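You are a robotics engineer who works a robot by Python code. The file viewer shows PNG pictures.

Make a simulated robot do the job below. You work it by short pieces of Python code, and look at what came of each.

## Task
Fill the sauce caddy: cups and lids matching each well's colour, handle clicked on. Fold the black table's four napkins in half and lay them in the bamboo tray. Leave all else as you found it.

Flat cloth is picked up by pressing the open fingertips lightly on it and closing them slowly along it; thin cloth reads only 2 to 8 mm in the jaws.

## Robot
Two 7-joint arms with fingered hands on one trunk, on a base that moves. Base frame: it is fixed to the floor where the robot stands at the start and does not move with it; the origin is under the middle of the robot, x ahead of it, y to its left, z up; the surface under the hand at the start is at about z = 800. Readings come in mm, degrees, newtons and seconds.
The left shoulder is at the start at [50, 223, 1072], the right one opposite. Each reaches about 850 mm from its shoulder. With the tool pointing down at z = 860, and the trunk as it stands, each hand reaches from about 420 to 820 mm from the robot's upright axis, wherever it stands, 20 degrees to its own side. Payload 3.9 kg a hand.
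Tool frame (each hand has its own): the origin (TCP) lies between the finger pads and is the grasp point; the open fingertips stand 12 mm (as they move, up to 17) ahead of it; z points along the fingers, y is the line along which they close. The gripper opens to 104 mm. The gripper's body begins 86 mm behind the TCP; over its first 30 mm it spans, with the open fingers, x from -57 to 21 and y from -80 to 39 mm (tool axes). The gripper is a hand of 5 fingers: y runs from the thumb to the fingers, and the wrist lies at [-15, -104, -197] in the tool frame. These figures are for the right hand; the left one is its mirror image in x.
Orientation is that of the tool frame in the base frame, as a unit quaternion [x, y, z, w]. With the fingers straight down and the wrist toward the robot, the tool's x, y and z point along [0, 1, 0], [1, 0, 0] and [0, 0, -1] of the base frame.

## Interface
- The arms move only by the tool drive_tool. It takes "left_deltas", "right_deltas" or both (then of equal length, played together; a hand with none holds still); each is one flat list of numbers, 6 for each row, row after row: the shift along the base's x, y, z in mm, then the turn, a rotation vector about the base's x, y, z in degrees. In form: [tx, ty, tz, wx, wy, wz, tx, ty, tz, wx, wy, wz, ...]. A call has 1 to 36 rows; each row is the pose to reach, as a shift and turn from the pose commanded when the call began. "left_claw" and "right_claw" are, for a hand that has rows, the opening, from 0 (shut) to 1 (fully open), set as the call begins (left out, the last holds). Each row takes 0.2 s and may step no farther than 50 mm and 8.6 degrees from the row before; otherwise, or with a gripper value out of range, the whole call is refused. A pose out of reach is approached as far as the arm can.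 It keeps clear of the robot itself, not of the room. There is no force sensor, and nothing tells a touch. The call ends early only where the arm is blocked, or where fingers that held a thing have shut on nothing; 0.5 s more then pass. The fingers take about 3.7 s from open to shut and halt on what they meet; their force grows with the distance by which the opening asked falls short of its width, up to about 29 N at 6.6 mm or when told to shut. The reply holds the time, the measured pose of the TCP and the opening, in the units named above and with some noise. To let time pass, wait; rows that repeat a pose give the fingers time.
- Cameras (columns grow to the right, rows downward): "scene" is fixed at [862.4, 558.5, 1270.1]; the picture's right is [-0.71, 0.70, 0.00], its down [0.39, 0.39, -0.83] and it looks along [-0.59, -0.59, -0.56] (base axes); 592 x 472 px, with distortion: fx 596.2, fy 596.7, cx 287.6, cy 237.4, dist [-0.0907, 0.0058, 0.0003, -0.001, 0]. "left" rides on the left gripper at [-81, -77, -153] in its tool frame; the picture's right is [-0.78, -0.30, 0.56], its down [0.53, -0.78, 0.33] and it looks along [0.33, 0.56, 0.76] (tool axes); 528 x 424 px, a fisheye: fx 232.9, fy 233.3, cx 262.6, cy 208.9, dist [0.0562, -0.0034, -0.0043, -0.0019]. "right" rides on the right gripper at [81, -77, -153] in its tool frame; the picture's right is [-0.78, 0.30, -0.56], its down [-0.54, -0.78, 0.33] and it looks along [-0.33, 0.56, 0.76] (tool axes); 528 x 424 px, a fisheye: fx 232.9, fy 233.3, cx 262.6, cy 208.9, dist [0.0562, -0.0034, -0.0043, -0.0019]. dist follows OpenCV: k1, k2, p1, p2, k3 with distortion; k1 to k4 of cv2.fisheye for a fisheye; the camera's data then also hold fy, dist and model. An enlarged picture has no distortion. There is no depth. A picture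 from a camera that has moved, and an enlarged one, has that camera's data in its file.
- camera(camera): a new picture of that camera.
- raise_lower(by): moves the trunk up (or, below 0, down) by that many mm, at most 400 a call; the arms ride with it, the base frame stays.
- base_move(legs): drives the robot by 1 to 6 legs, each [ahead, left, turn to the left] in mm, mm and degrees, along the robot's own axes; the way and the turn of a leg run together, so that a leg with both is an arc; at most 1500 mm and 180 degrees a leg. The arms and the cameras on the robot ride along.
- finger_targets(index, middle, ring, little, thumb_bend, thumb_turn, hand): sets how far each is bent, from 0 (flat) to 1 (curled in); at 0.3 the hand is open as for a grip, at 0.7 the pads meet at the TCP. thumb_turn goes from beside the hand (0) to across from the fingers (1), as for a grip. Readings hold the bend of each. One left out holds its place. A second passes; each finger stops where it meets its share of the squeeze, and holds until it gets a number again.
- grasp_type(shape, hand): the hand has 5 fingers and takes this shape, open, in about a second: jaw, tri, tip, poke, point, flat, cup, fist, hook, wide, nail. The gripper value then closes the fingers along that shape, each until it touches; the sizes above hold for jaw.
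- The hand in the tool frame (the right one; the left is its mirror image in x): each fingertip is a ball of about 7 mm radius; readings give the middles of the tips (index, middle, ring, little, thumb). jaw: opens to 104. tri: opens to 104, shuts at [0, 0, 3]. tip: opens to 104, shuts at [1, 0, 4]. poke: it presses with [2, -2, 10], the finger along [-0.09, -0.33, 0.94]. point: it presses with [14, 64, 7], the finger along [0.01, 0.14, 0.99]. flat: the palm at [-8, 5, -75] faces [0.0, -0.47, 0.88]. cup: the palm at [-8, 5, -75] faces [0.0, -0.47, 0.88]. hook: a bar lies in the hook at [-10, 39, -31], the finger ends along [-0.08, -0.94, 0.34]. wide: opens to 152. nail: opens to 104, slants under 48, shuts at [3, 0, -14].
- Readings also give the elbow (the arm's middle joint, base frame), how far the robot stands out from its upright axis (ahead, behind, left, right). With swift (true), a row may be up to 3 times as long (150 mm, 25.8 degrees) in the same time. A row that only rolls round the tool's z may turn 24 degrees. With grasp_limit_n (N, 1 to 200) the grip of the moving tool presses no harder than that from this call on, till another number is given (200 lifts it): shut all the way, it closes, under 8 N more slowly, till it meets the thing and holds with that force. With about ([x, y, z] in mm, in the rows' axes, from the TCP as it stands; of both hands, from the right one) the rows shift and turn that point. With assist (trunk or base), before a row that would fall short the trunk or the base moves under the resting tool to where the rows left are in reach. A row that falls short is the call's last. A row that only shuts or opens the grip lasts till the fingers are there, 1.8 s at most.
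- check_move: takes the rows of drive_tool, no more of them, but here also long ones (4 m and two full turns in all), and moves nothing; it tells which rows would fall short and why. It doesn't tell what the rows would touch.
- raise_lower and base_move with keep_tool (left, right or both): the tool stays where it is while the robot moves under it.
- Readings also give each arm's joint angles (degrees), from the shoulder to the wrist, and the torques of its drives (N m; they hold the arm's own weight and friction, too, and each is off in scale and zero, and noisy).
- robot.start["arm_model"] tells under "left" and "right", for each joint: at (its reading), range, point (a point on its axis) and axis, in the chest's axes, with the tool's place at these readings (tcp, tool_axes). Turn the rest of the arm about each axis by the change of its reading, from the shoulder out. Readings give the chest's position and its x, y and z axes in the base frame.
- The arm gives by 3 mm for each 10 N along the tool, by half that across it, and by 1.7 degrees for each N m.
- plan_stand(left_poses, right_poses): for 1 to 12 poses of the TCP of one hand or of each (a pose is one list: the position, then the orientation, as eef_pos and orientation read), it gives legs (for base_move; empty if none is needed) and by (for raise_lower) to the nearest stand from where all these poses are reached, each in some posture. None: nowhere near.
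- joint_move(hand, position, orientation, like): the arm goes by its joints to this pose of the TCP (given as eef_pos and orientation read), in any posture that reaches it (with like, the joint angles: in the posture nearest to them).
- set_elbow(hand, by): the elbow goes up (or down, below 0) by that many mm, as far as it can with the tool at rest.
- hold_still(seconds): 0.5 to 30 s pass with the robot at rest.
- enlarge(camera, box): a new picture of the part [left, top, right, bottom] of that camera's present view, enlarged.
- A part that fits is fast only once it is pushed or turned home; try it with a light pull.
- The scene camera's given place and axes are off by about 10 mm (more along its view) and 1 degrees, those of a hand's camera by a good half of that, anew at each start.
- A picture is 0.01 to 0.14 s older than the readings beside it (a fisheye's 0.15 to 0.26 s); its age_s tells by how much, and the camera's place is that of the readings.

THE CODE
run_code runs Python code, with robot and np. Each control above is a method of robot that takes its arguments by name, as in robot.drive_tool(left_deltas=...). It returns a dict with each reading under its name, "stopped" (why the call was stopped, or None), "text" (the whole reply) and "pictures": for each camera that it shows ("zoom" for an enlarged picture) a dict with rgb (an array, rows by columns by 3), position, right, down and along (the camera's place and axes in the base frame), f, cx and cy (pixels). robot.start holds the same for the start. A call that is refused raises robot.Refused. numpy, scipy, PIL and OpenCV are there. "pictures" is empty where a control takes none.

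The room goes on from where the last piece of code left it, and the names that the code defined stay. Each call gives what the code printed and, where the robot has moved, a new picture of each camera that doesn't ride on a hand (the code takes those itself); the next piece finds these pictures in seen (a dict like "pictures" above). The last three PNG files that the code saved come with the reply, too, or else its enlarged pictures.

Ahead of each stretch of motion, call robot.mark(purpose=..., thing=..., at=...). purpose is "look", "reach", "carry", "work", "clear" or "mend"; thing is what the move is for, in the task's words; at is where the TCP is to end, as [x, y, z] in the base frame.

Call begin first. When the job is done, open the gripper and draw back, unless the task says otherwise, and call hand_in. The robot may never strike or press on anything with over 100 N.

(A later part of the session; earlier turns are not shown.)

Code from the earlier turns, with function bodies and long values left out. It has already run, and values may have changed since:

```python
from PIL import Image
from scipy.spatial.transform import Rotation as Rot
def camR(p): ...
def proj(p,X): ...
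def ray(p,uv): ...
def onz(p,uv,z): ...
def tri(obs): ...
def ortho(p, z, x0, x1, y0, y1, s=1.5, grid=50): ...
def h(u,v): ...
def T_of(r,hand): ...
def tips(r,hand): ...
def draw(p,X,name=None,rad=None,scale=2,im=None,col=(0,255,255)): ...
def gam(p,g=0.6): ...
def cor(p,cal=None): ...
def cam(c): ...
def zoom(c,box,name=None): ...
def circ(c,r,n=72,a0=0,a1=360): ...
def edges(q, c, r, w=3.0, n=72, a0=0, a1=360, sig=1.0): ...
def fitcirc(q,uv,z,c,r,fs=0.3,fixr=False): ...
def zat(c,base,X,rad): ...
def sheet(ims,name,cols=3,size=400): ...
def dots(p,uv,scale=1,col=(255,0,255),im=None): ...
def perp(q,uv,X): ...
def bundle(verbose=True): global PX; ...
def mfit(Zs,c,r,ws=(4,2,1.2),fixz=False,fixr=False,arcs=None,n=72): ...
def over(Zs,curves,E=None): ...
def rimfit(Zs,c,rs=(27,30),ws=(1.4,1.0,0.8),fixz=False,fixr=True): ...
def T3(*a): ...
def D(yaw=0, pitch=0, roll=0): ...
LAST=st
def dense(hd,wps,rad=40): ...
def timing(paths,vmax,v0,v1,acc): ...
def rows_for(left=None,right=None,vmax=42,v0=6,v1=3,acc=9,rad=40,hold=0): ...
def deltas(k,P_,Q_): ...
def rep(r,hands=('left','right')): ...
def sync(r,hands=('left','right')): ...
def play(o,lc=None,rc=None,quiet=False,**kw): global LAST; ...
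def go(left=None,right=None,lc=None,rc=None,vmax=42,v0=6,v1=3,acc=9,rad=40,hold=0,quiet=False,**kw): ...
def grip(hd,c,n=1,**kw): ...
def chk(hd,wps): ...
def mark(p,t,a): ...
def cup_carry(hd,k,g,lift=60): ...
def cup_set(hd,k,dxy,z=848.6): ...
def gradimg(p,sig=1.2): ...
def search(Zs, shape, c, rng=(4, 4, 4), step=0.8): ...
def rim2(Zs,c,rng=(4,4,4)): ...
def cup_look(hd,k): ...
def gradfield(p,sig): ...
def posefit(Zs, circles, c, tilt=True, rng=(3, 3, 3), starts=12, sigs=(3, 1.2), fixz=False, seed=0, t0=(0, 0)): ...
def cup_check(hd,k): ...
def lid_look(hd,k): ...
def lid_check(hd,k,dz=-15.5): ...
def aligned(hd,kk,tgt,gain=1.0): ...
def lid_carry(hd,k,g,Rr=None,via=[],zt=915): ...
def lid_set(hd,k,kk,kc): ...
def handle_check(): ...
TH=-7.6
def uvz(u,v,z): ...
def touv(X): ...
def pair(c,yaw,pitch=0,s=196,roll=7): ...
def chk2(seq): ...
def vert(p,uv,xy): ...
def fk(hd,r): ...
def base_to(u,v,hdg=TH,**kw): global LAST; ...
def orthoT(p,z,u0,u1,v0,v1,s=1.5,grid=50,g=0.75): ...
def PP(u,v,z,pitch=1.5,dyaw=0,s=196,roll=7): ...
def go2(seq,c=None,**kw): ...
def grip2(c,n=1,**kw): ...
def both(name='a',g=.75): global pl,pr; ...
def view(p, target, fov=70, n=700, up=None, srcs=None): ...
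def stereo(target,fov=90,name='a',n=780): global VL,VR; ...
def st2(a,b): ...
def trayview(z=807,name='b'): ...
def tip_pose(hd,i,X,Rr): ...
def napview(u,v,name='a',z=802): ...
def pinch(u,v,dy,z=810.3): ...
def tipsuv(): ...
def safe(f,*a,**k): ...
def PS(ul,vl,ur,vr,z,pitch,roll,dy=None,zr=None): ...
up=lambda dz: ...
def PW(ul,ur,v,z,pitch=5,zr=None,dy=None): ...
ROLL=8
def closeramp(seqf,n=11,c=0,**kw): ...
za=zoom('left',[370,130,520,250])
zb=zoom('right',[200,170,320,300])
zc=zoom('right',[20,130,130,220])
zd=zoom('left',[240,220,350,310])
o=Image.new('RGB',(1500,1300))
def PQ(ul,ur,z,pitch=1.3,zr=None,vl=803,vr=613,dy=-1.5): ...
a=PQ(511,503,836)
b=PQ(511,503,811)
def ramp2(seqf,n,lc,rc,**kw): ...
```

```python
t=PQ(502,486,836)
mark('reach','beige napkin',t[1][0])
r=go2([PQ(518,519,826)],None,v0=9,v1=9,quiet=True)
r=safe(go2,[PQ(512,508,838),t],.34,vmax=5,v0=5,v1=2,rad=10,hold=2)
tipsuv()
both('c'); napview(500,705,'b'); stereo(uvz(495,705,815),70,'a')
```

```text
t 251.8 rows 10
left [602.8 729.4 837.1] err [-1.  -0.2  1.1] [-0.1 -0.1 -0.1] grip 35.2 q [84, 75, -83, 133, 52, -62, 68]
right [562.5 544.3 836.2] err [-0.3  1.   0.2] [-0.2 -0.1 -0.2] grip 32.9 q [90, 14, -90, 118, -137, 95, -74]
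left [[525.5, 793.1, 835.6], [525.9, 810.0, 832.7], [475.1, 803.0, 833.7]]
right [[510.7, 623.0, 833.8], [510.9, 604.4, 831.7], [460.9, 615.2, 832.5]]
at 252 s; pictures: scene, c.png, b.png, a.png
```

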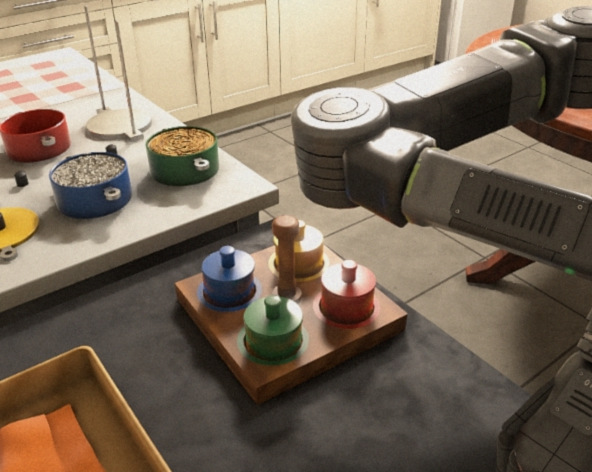

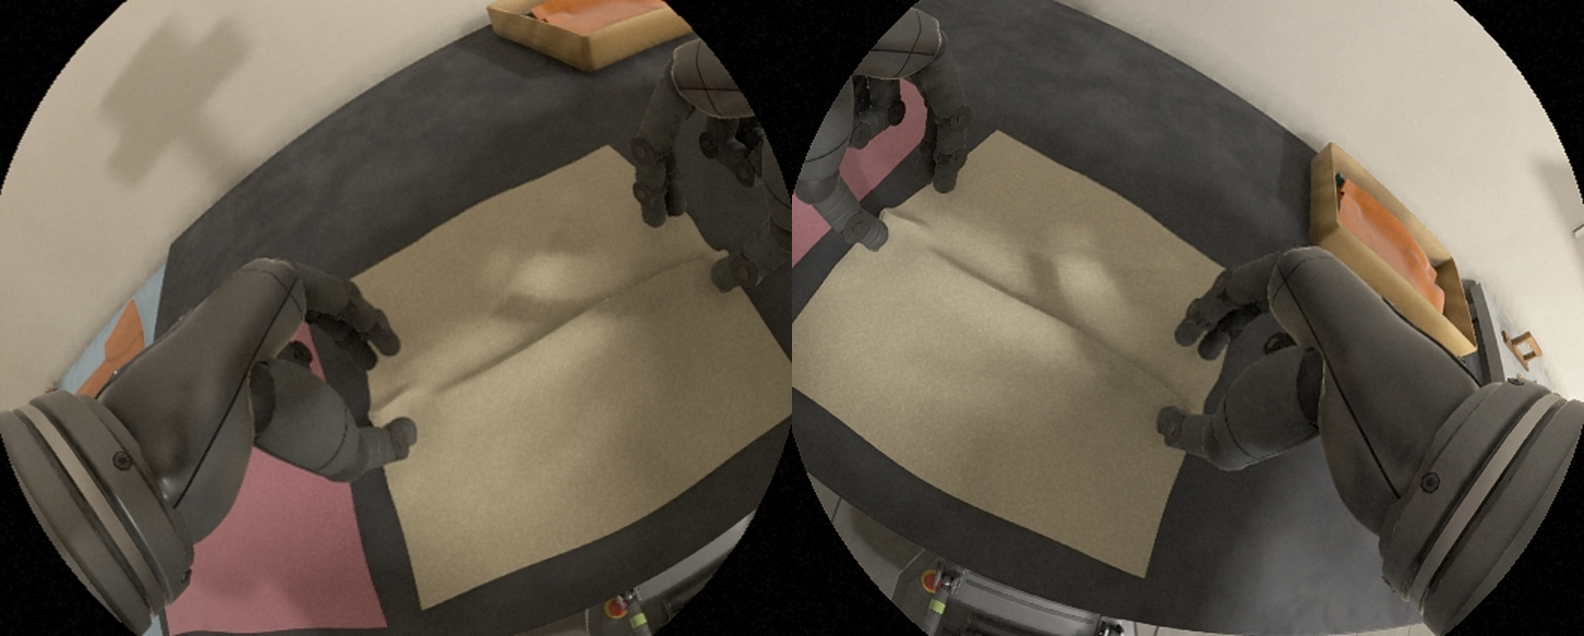

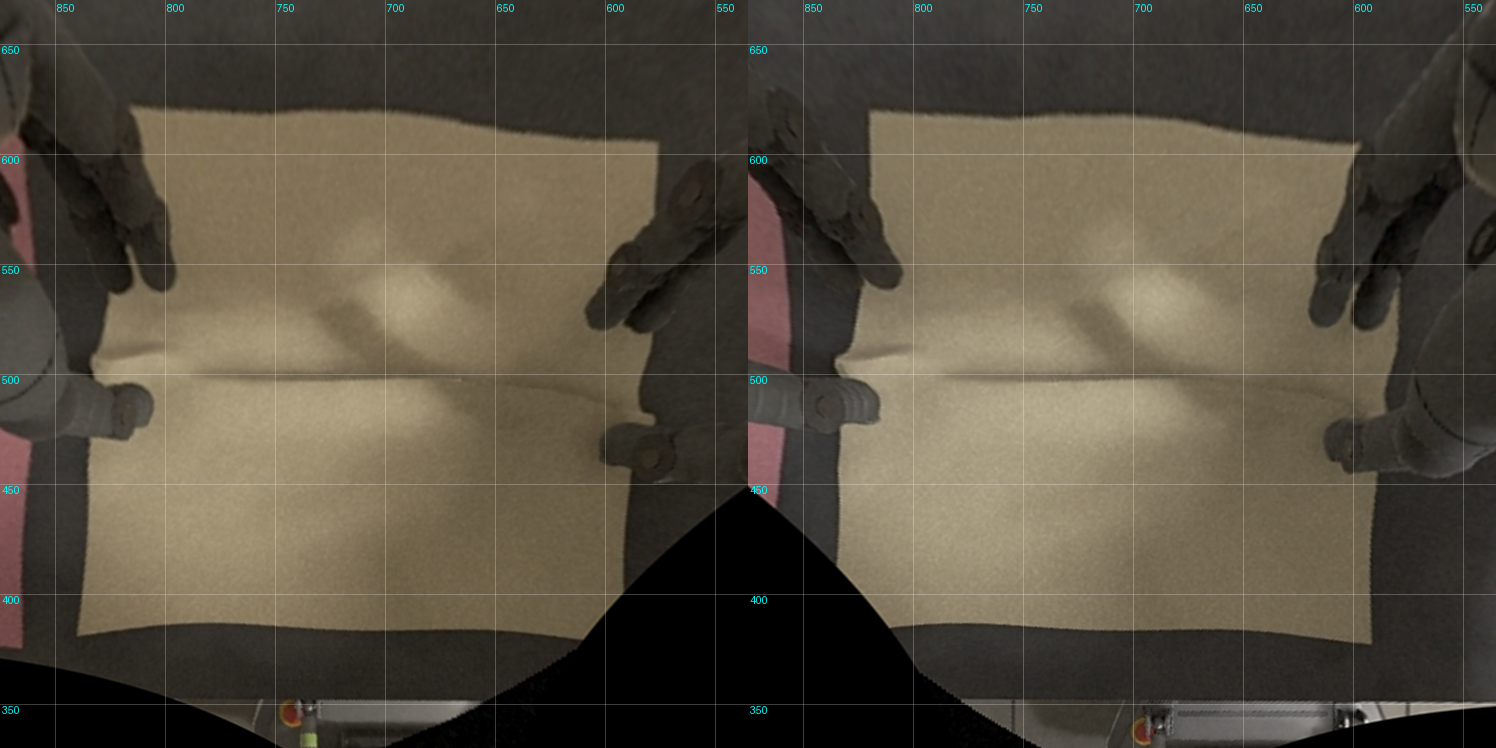

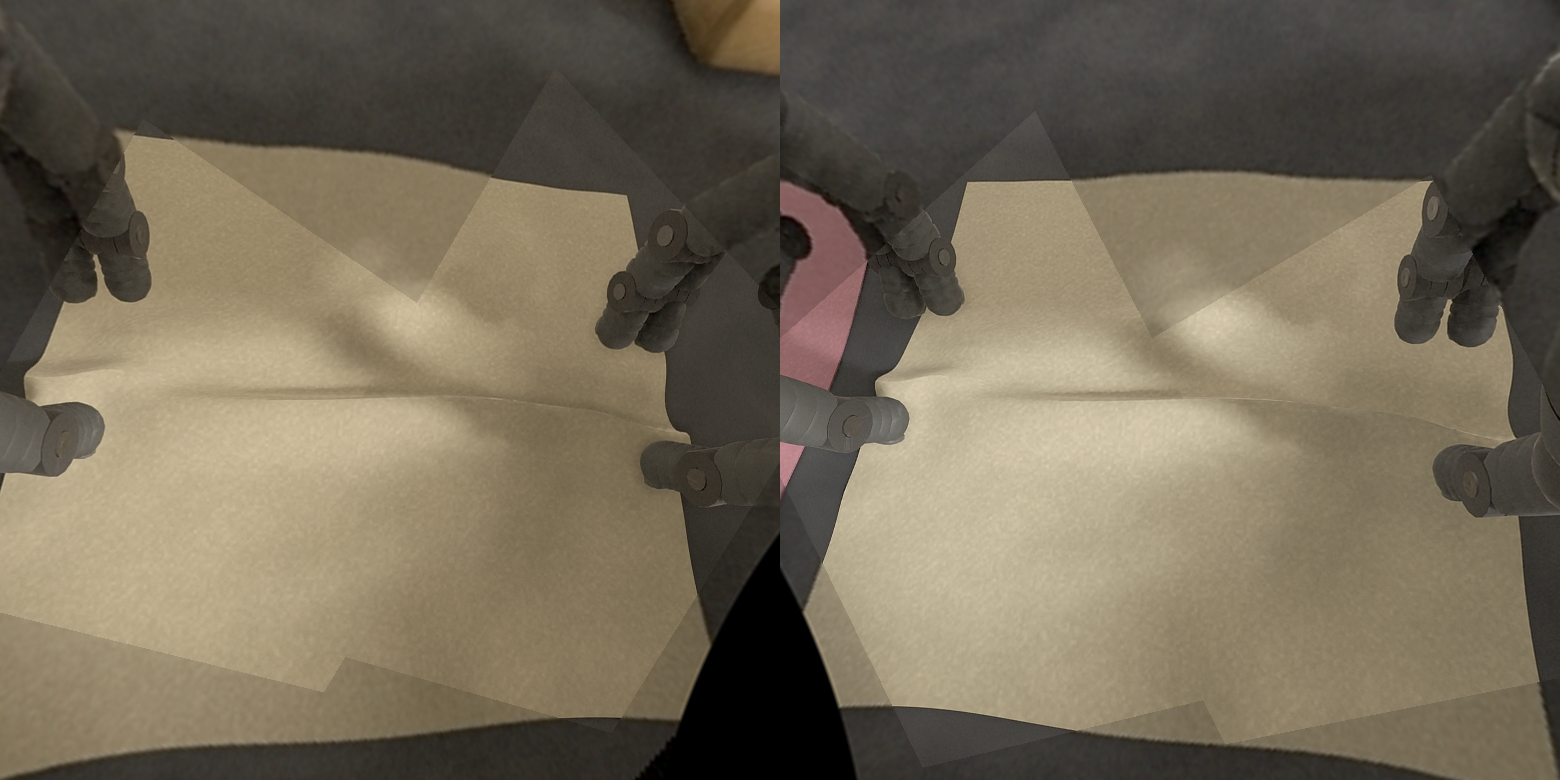

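```python
t=PQ(502,487,811.2,2.0,zr=810.8,vl=805,vr=612,dy=-3)
mark('reach','beige napkin',t[1][0])
r=go2([t],None,vmax=10,v0=6,v1=2)
tipsuv()
mark('work','beige napkin',PQ(507,492,809.8)[1][0])
r=safe(ramp2,lambda t:PQ(502+5*min(1,t*1.2),487+5*min(1,t*1.2),811.2-1.2*t,2.0,zr=810.8-1.4*t,vl=805,vr=612,dy=-3),7,0,0,grasp_limit_n=22)
tipsuv()
both('c'); napview(500,705,'b'); stereo(uvz(495,705,815),70,'a')
```

```text
t 252.9 rows 3
left [602.9 731.5 813.1] err [-1.2 -0.   1.9] [ 0.  -0.1  0. ] grip 35.4 q [81, 75, -85, 132, 47, -58, 68]
right [562.8 543.2 813. ] err [-0.9  1.   2.2] [-0.  -0.   0.3] grip 33.4 q [87, 14, -92, 118, -142, 95, -72]
left [[525.1, 794.6, 811.9], [525.9, 811.5, 809.0], [475.8, 807.0, 809.1]]
right [[511.3, 621.5, 810.9], [511.2, 602.9, 808.7], [461.4, 614.6, 809.1]]
t 256.5 rows 7
left [607.4 731.  813.1] err [-1.6  0.1  3.1] [-0.1 -0.  -0. ] grip 0.0 q [81, 74, -85, 130, 48, -58, 67]
right [566.7 543.8 812.5] err [-1.9  2.2  3.1] [-0.  -0.   0.3] grip 0.0 q [87, 14, -92, 117, -142, 94, -73]
left [[500.7, 797.4, 811.8], [504.6, 812.5, 809.4], [497.2, 805.2, 811.9]]
right [[488.6, 622.7, 810.5], [489.1, 604.4, 808.9], [478.4, 614.6, 810.2]]
at 257 s; pictures: scene, c.png, b.png, a.png
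```

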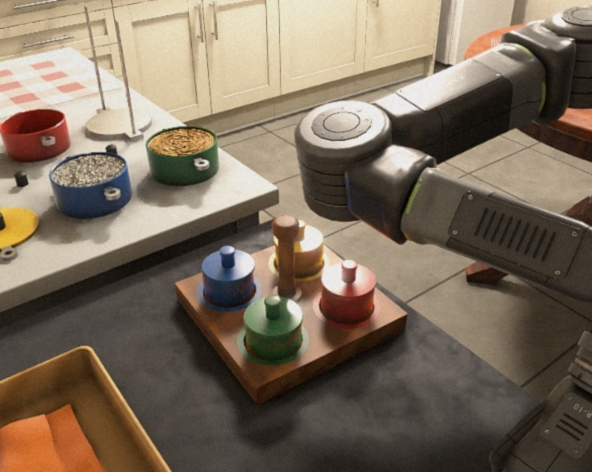

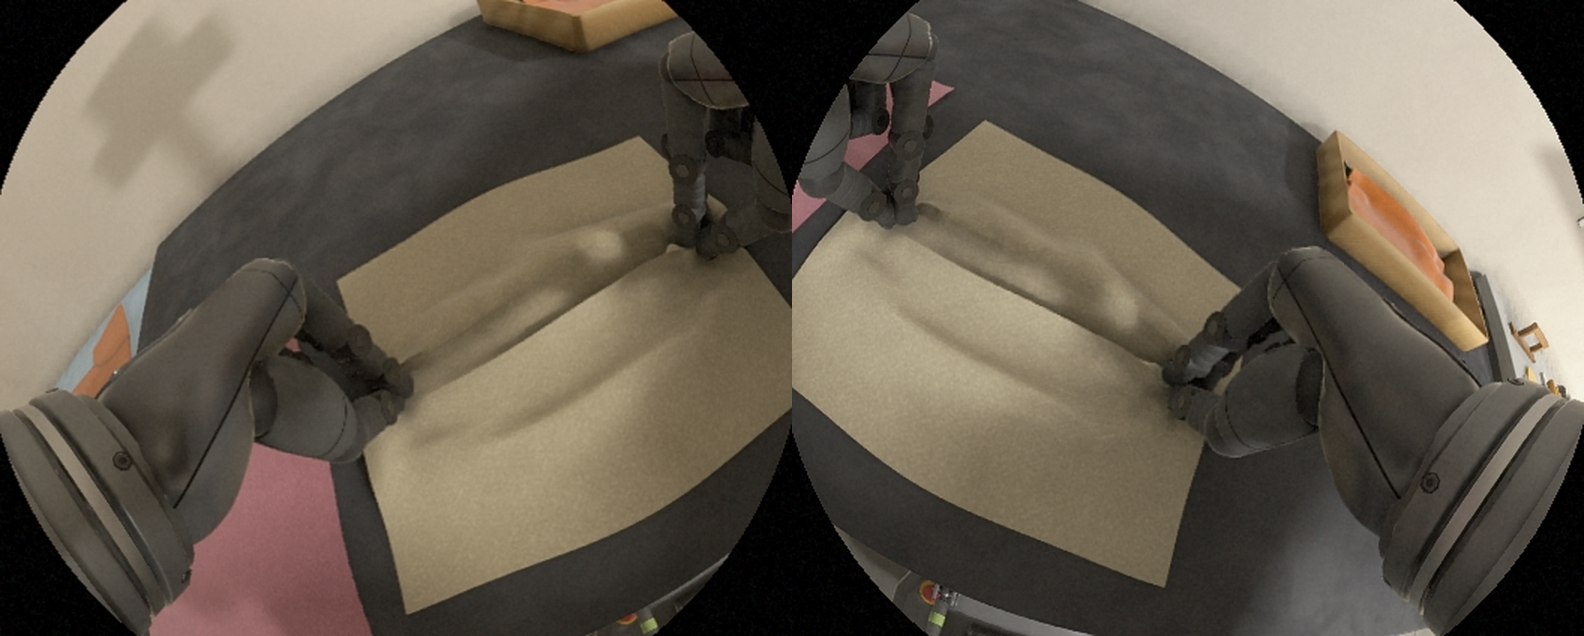

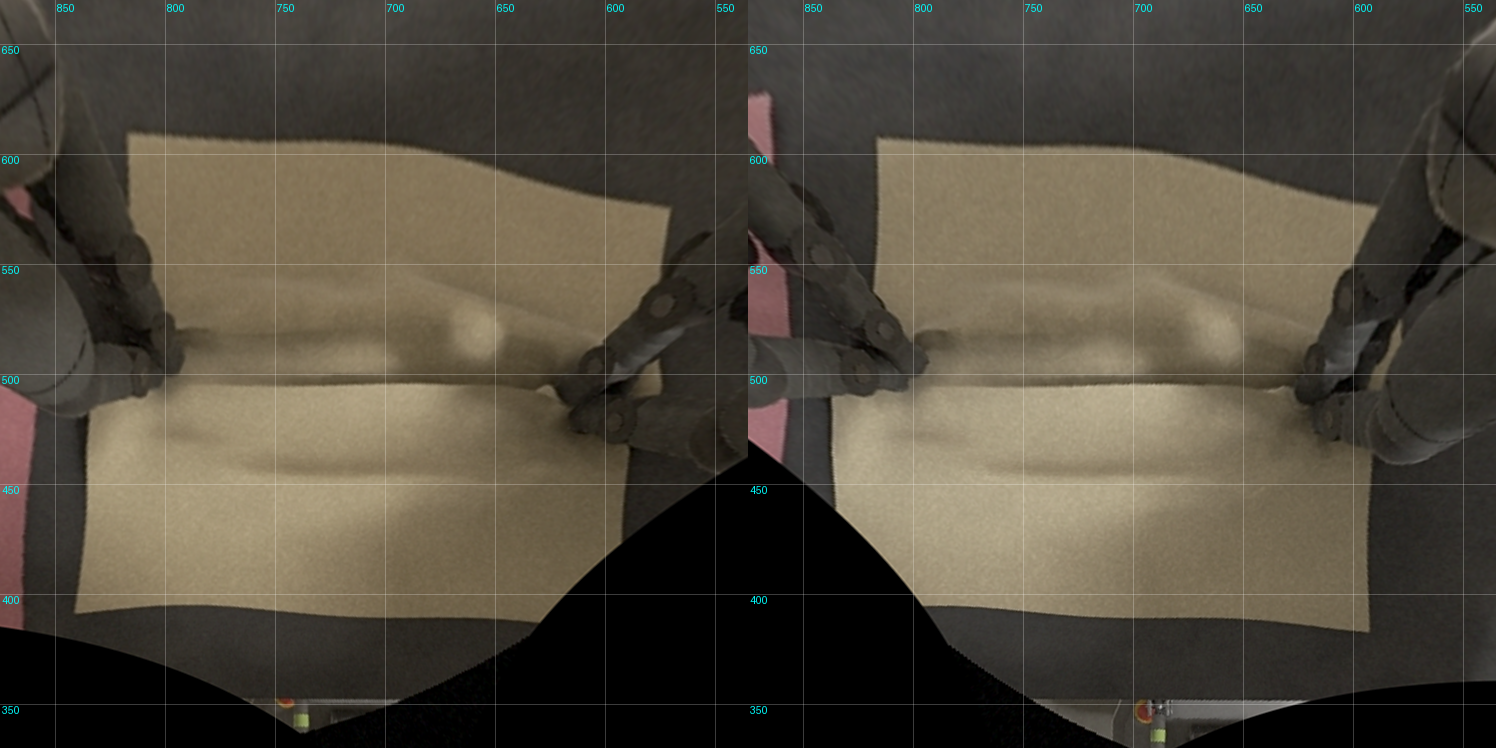

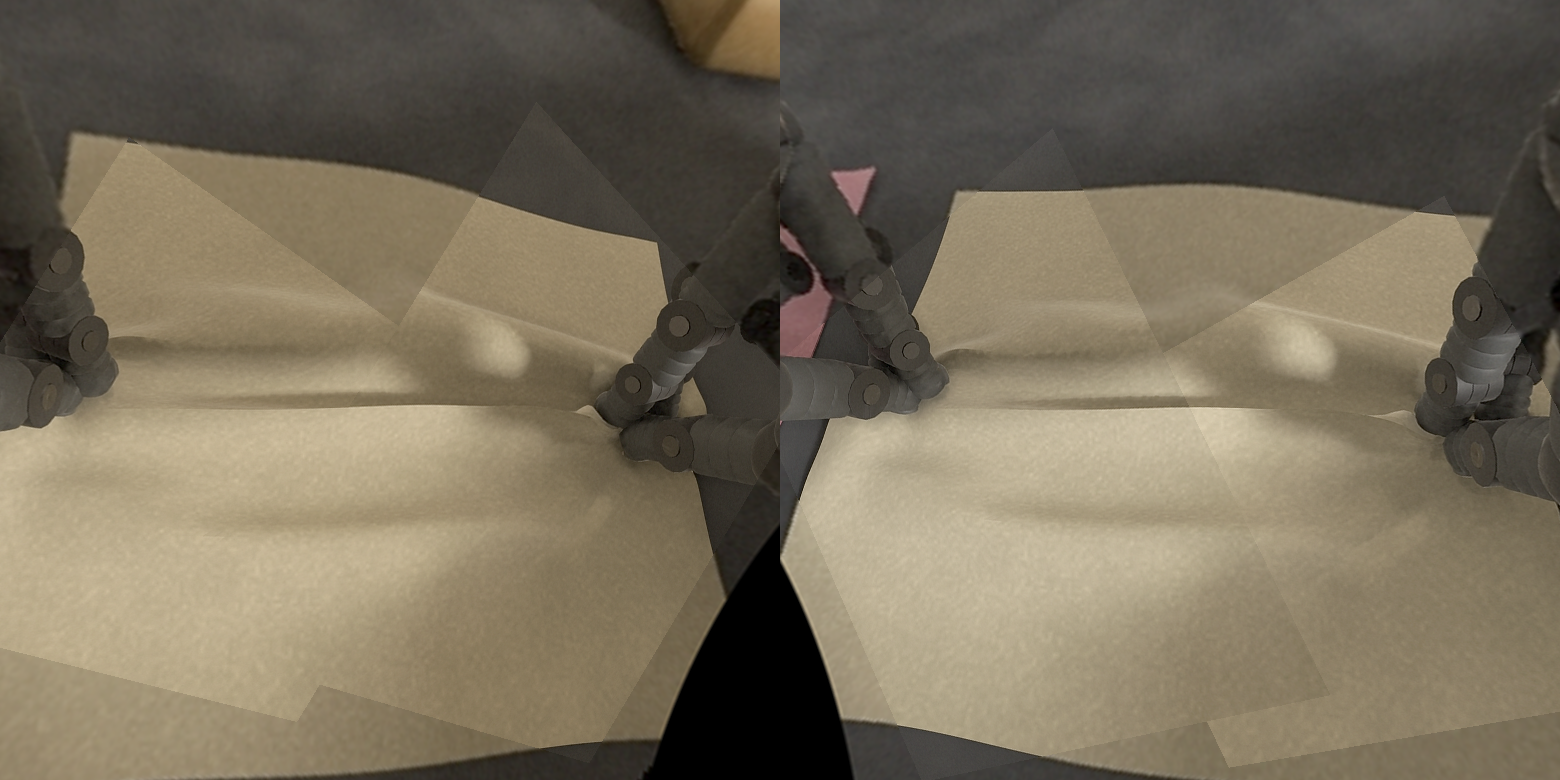

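```python
def tipsview(name='b'):
    z1=zoom('left',[225,215,325,315]); z2=zoom('right',[203,215,303,315])
    z3=zoom('left',[425,120,505,200]); z4=zoom('right',[23,105,103,185])
    o=Image.new('RGB',(1400,1400))
    for i,z in enumerate((z1,z2,z4,z3)):
        o.paste(Image.fromarray(gam(z,.6)['rgb']).resize((700,700),Image.LANCZOS),(700*(i%2),700*(i//2)))
    o.save(name+'.png')
tipsview()
print(LAST['left_fingertips'],LAST['right_fingertips'],LAST['left_bend'],LAST['right_bend'])
```

```text
[[-7.5, -4.3, 2.2], [8.0, -1.3, 2.6], [24.3, -3.9, -65.8], [37.2, -6.1, -70.0], [0.0, -8.2, 0.9]] [[8.3, -1.7, 3.1], [-10.0, -0.4, 2.2], [-25.2, -3.8, -65.3], [-37.0, -4.9, -69.6], [-0.2, -11.5, 1.9]] [0.72, 0.72, 1.0, 1.0, 0.67, 1.0] [0.71, 0.72, 1.0, 1.0, 0.65, 1.0]
at 257 s; pictures: b.png
```

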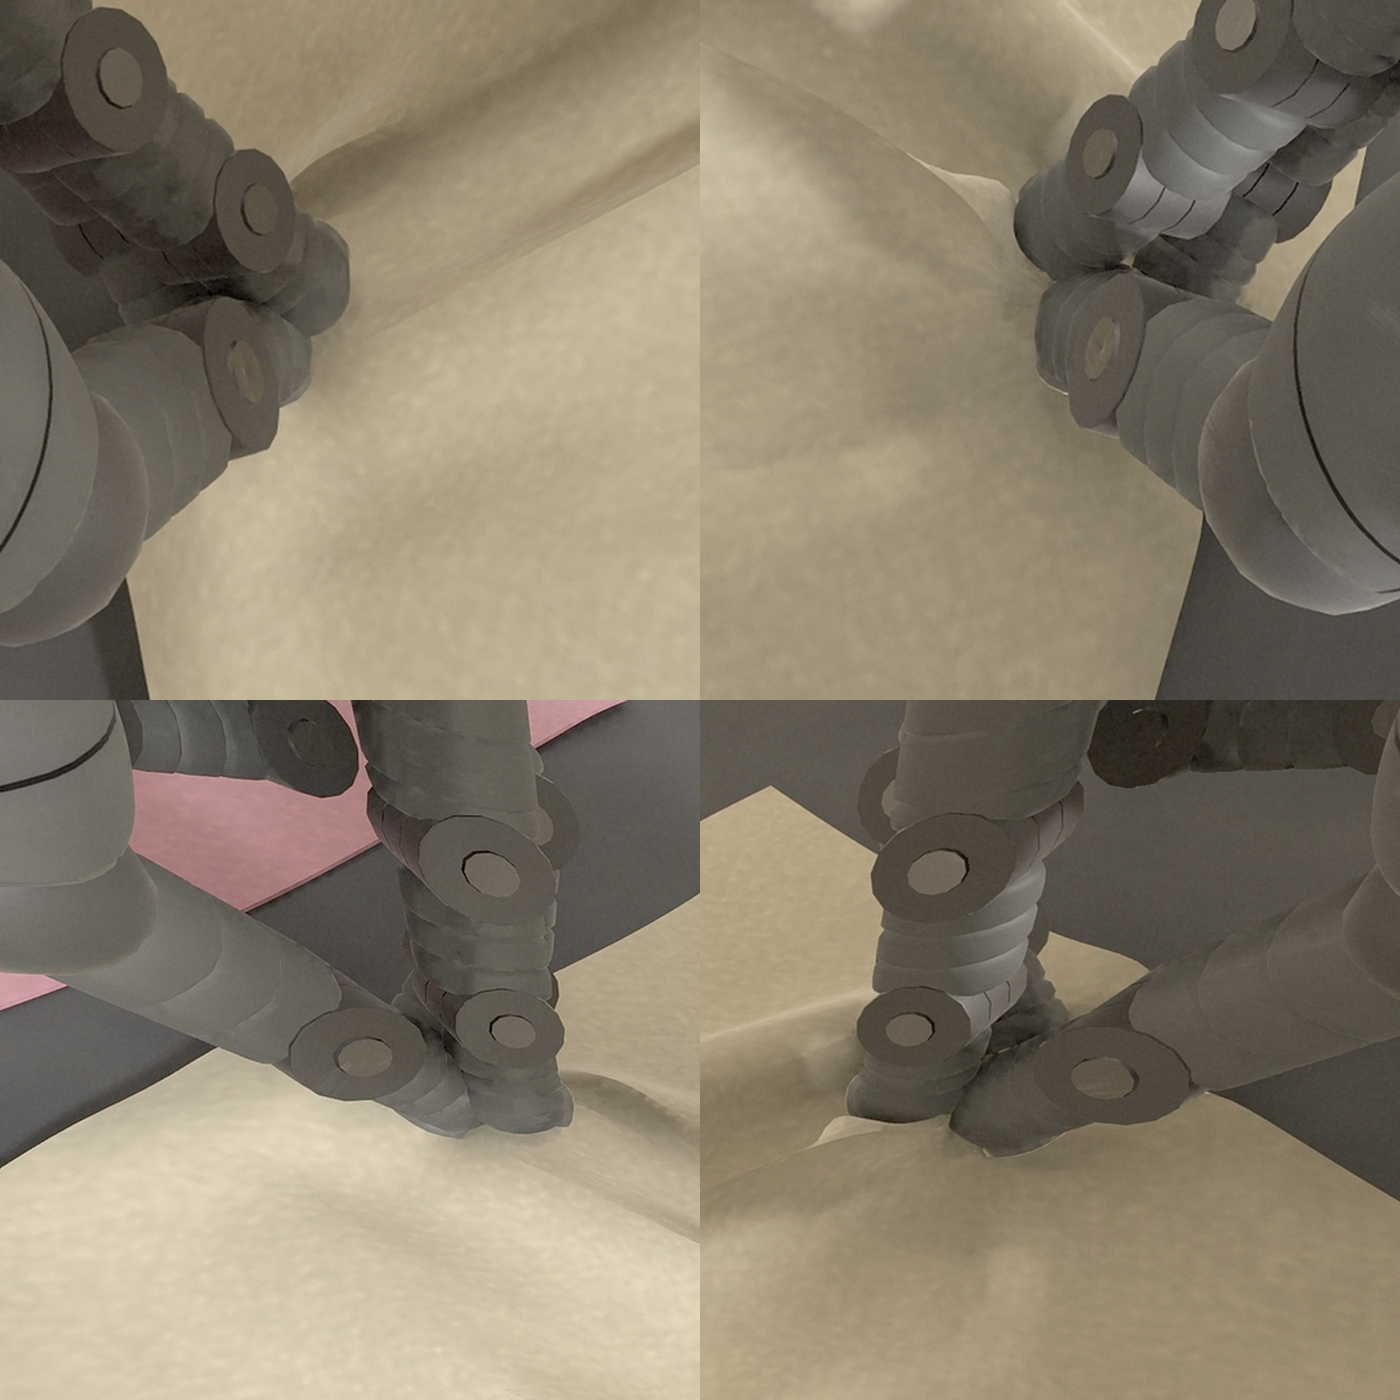

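```python
t=PS(500,815,484,595,842,2.0,2.5,-3)
print(chk2([t]))
mark('mend','beige napkin',t[1][0])
a=PQ(507,492,828,2.0,vl=806,vr=610,dy=-3)
r=safe(go2,[a,t],.40,vmax=12,v0=10,rad=10,hold=2)
tipsuv(); print(r['right_elbow'])
both('c'); napview(500,705,'b'); stereo(uvz(495,705,815),75,'a')
```

```text
every row is in reach
t 258.2 rows 7
left [603.  741.3 842.7] err [-0.4 -0.4  0.7] [-0.2  0.1 -0.1] grip 42.6 q [88, 75, -85, 134, 50, -66, 65]
right [557.9 526.6 842.2] err [-0.5  0.8  0.2] [-0.2 -0.   0.2] grip 41.9 q [94, 13, -93, 119, -133, 99, -73]
left [[526.9, 803.7, 840.1], [528.3, 820.8, 839.4], [470.7, 816.5, 838.6]]
right [[512.2, 601.8, 839.9], [511.1, 585.6, 838.7], [453.8, 597.9, 838.4]]
[466.0, 221.0, 1046.0]
at 258 s; pictures: scene, c.png, b.png, a.png
```

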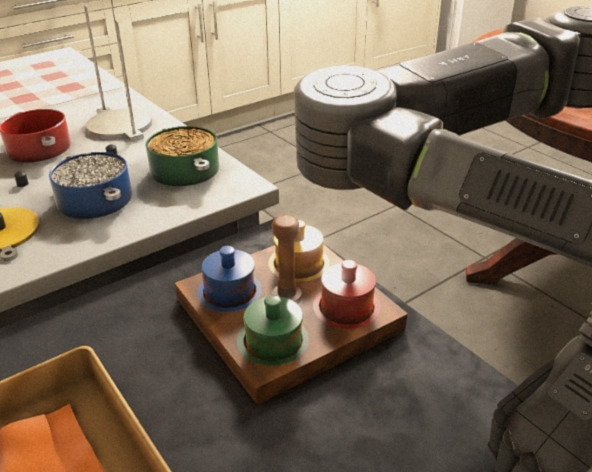

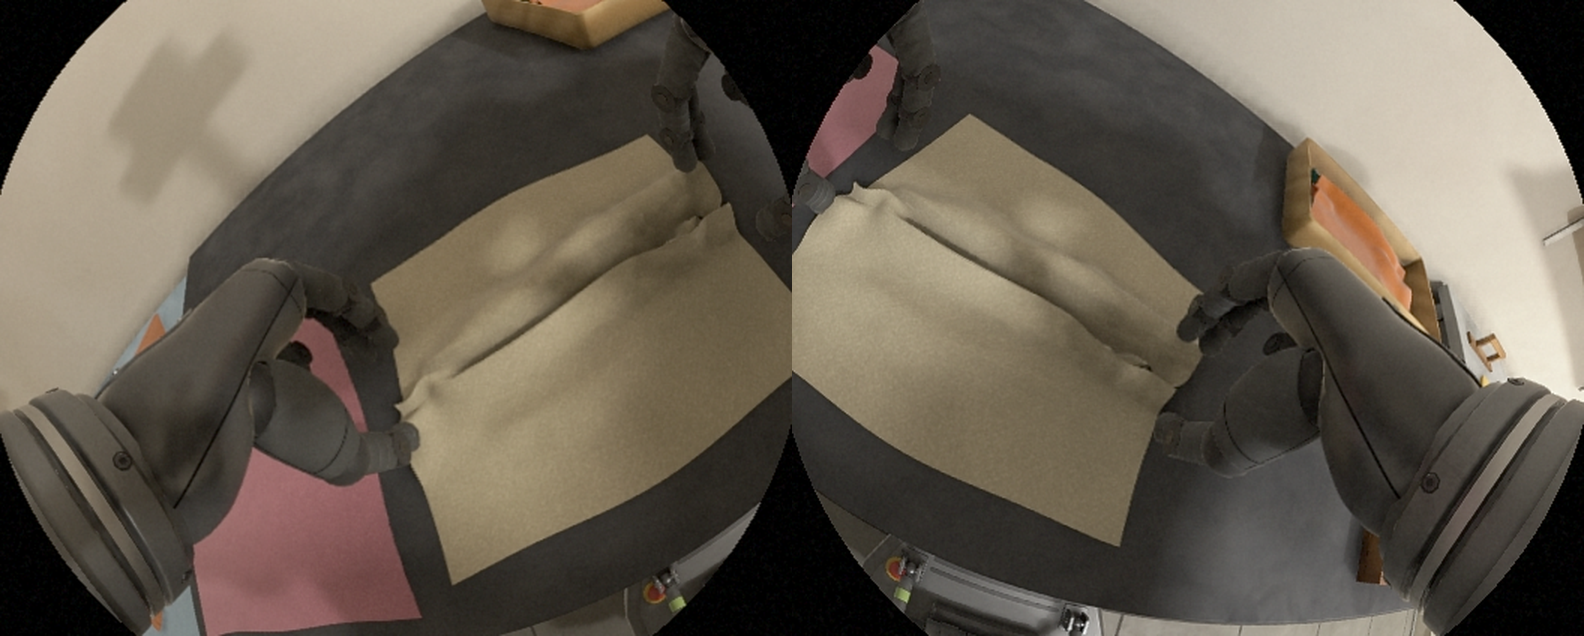

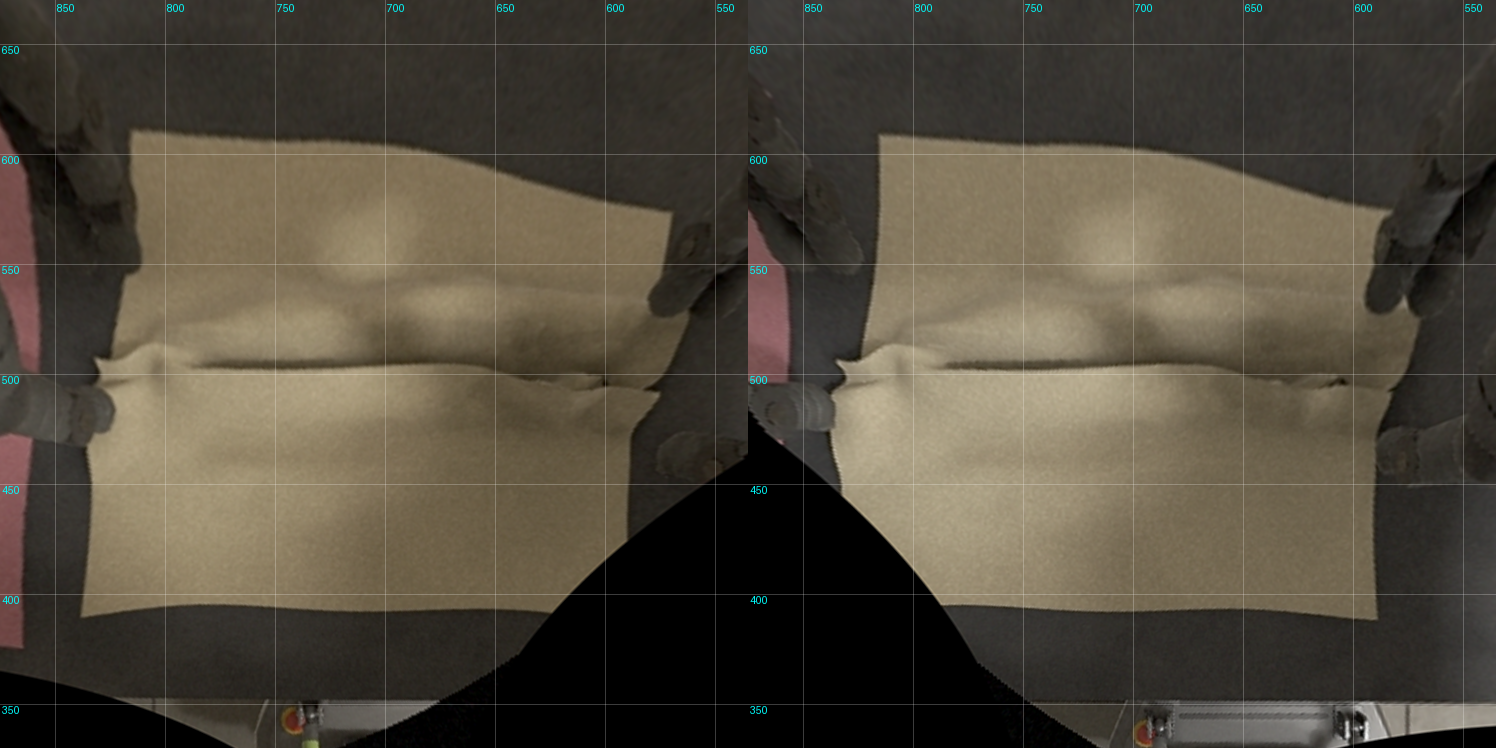

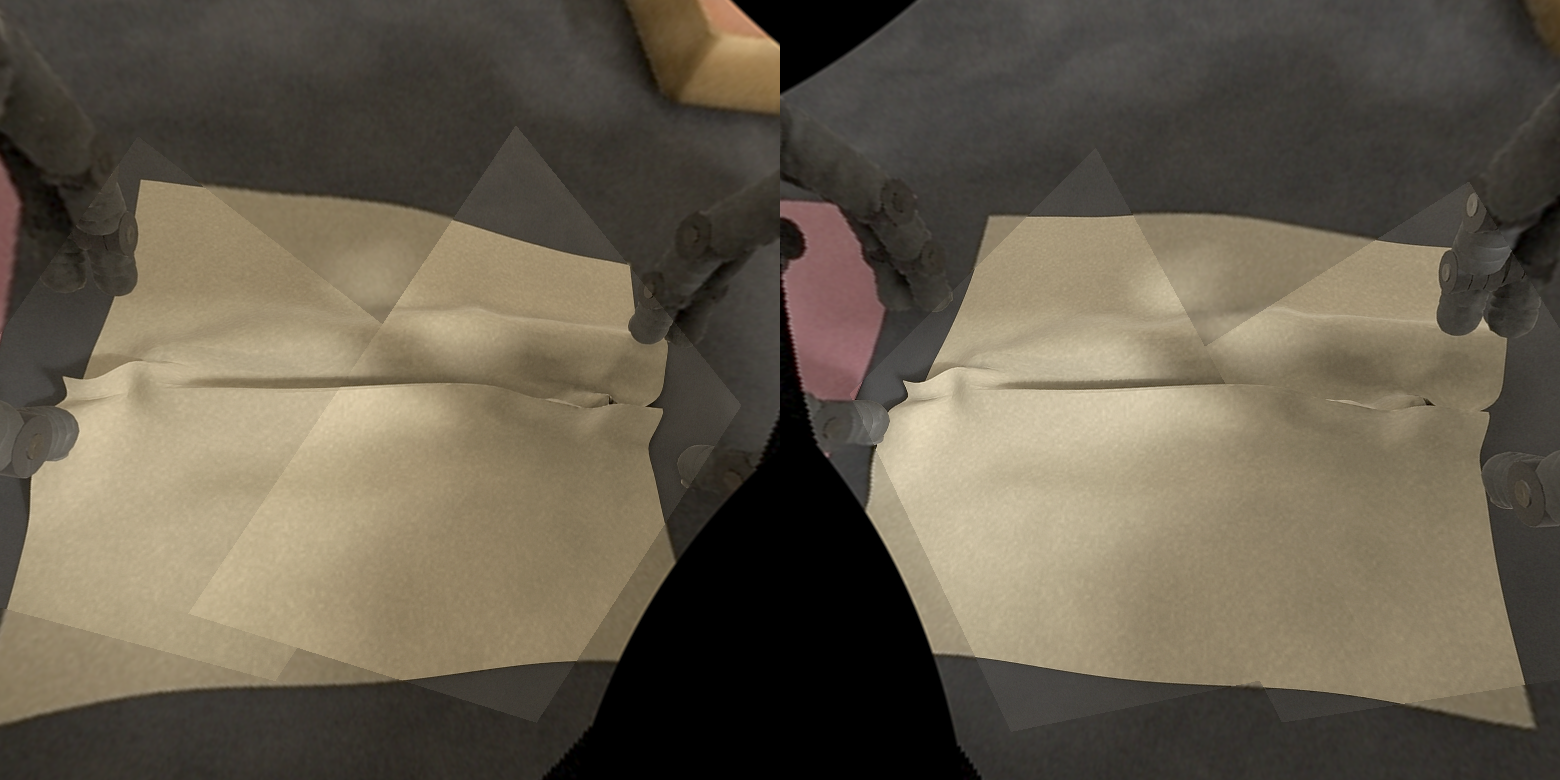

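```python
print('left edge peak',st2((63,377),(903,380)))
print('left peak2',st2((137,361),(960,367)))
print('left notch',st2((68,395),(906,394)))
print('right edge crest',st2((662,408),(1489,411)))
print('right tangle',st2((609,394),(1424,397)))
print('right edge near base',st2((649,445),(1481,455)))
print('right edge hump',st2((668,343),(1506,340)))
print('right edge valley',st2((652,402),(1490,405)))
za=zoom('left',[420,95,510,185]); zb=zoom('right',[205,200,295,290])
zc=zoom('right',[20,95,100,175]); zd=zoom('left',[245,220,325,300])
o=Image.new('RGB',(1400,1400))
for i,z in enumerate((zd,zb,zc,za)):
    o.paste(Image.fromarray(gam(z,.9)['rgb']).resize((700,700),Image.LANCZOS),(700*(i%2),700*(i//2)))
o.save('b.png')
```

```text
left edge peak (array([502., 827., 812.]), [0.0, 0.0])
left peak2 (array([510., 803., 809.]), [0.2, 0.2])
left notch (array([496., 825., 809.]), [0.2, 0.2])
right edge crest (array([485., 590., 820.]), [0.1, 0.1])
right tangle (array([494., 608., 813.]), [0.4, 0.4])
right edge near base (array([473., 589., 804.]), [0.1, 0.1])
right edge hump (array([515., 578., 820.]), [1.1, 1.1])
right edge valley (array([493., 583., 806.]), [0.1, 0.1])
at 258 s; pictures: b.png
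```

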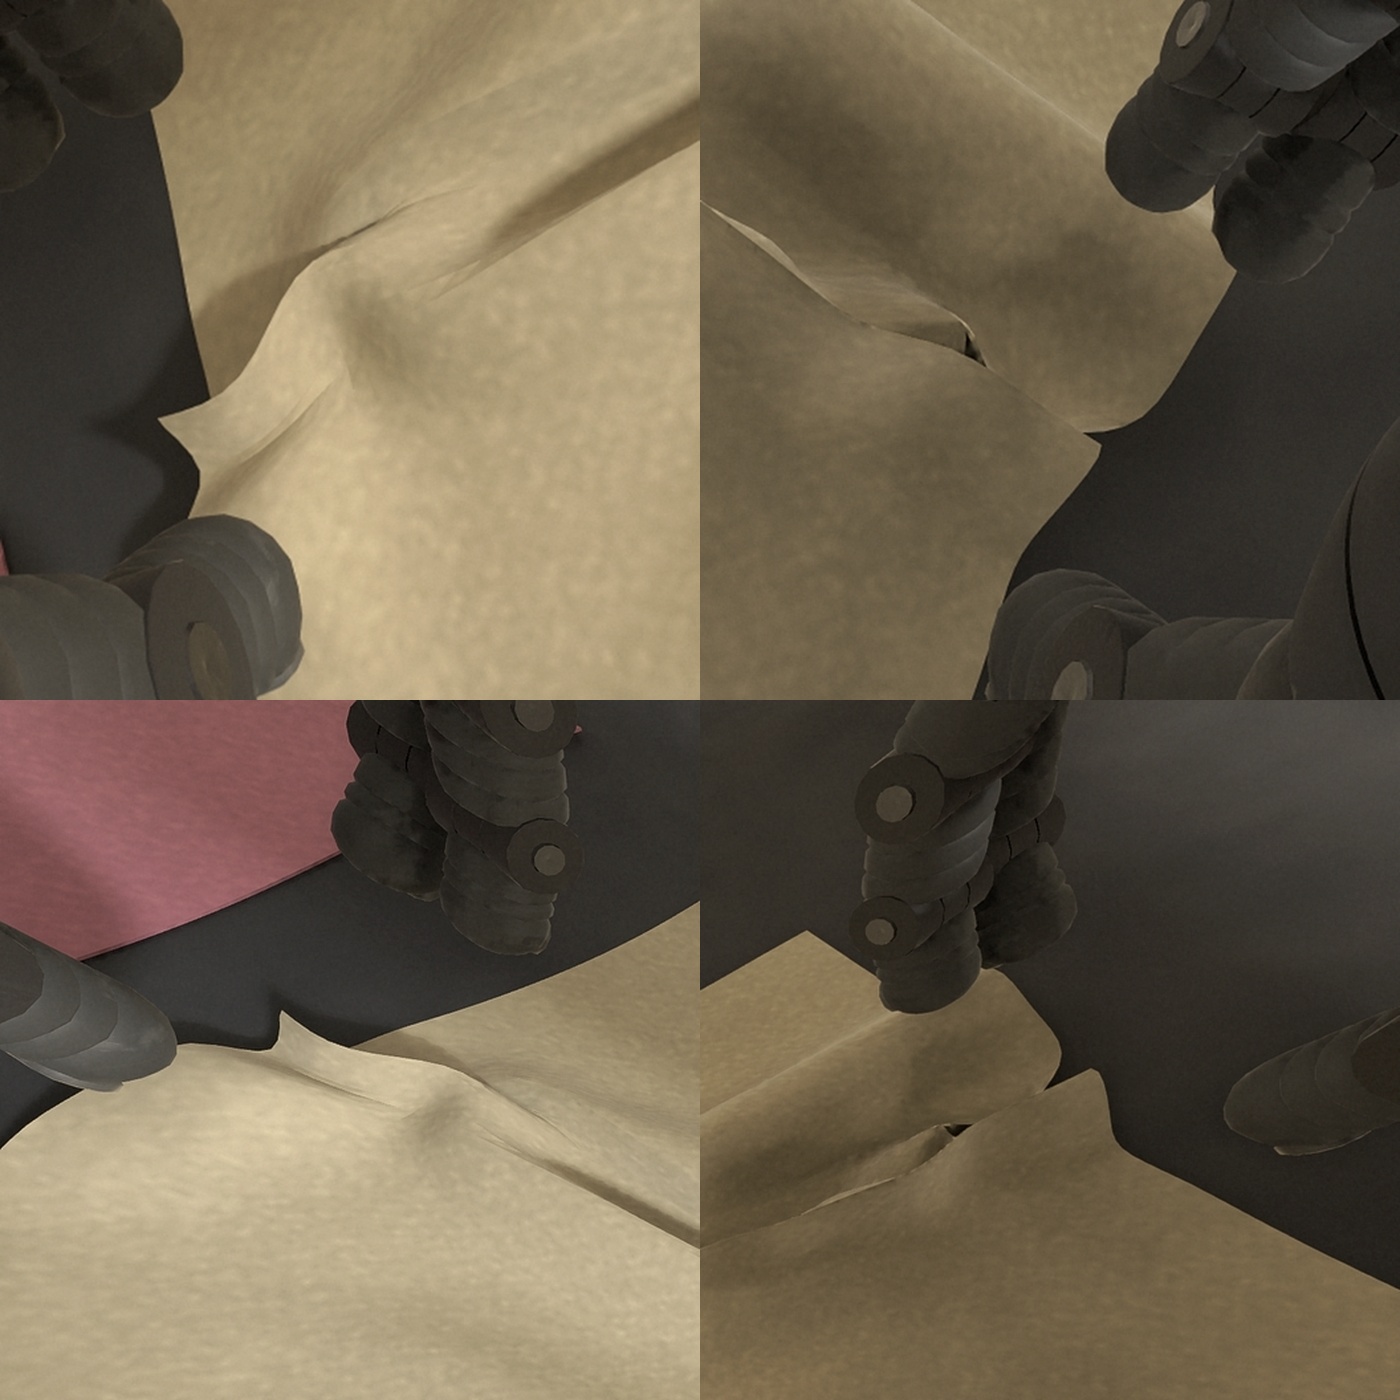

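```python
def PR(ul,vl,ur,vr,z,pitch,rl,rr,dy=-3,zr=None):
    return ((uvz(ul,vl,z),D(TH+dy,pitch,-rl)),(uvz(ur,vr,z if zr is None else zr),D(TH+dy,pitch,rr)))
t=PR(499.5,811.5,487.5,599,811.0,1.2,2,6,-2,zr=810.8)
mark('reach','beige napkin',t[1][0])
r=go(left=[PR(499.5,811.5,487.5,599,832,1.2,2,6,-2)[0],t[0]],right=[PR(499.5,811.5,487.5,599,832,1.2,2,6,-2)[1],t[1]],lc=.38,rc=.31,vmax=10,v0=5,v1=2,rad=6)
tipsuv()
mark('work','beige napkin',t[1][0])
r=safe(ramp2,lambda t:PR(499.5+4*min(1,t*1.2),811.5,487.5+3*min(1,t*1.2),599,811.0-1.2*t,1.2,2,6,-2,zr=810.8-1.0*t),7,0,0,grasp_limit_n=25)
tipsuv(); print(LAST['left_fingertips'],LAST['right_fingertips'])
both('c'); napview(500,705,'a'); tipsview('b')
```

```text
t 259.7 rows 5
left [601.7 737.9 812.7] err [-0.7 -0.4  1.7] [-0.5 -0.1  0.1] grip 39.9 q [83, 73, -87, 133, 44, -65, 69]
right [562.1 530.2 812.7] err [-0.3  0.9  1.9] [-0.1 -0.2  0.1] grip 31.5 q [91, 15, -95, 118, -138, 93, -72]
left [[525.0, 800.7, 809.5], [526.7, 817.8, 808.5], [472.0, 812.2, 809.3]]
right [[510.2, 608.0, 809.7], [510.1, 590.6, 808.6], [463.8, 601.1, 808.2]]
t 263.2 rows 7
left [605.2 737.8 812.3] err [-1.2  0.   2.5] [-0.2  0.1  0.1] grip 0.0 q [83, 72, -87, 132, 45, -65, 68]
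right [564.9 529.7 811. ] err [-0.5  0.8  1.2] [-0.  -0.1  0. ] grip 0.0 q [91, 15, -96, 118, -138, 92, -73]
left [[500.0, 802.1, 808.9], [501.0, 819.4, 809.5], [486.9, 810.1, 809.5]]
right [[490.4, 609.5, 807.5], [488.6, 590.9, 807.5], [481.7, 599.1, 809.8]]
[[-9.2, -2.1, 3.7], [8.1, -1.6, 2.5], [24.2, -5.5, -64.6], [37.6, -5.7, -69.9], [-1.7, -15.4, 2.6]] [[9.3, 0.1, 4.5], [-9.2, -1.1, 2.5], [-24.8, -4.4, -64.8], [-36.9, -5.7, -70.3], [-1.0, -8.2, 0.9]]
at 263 s; pictures: scene, c.png, a.png, b.png
```

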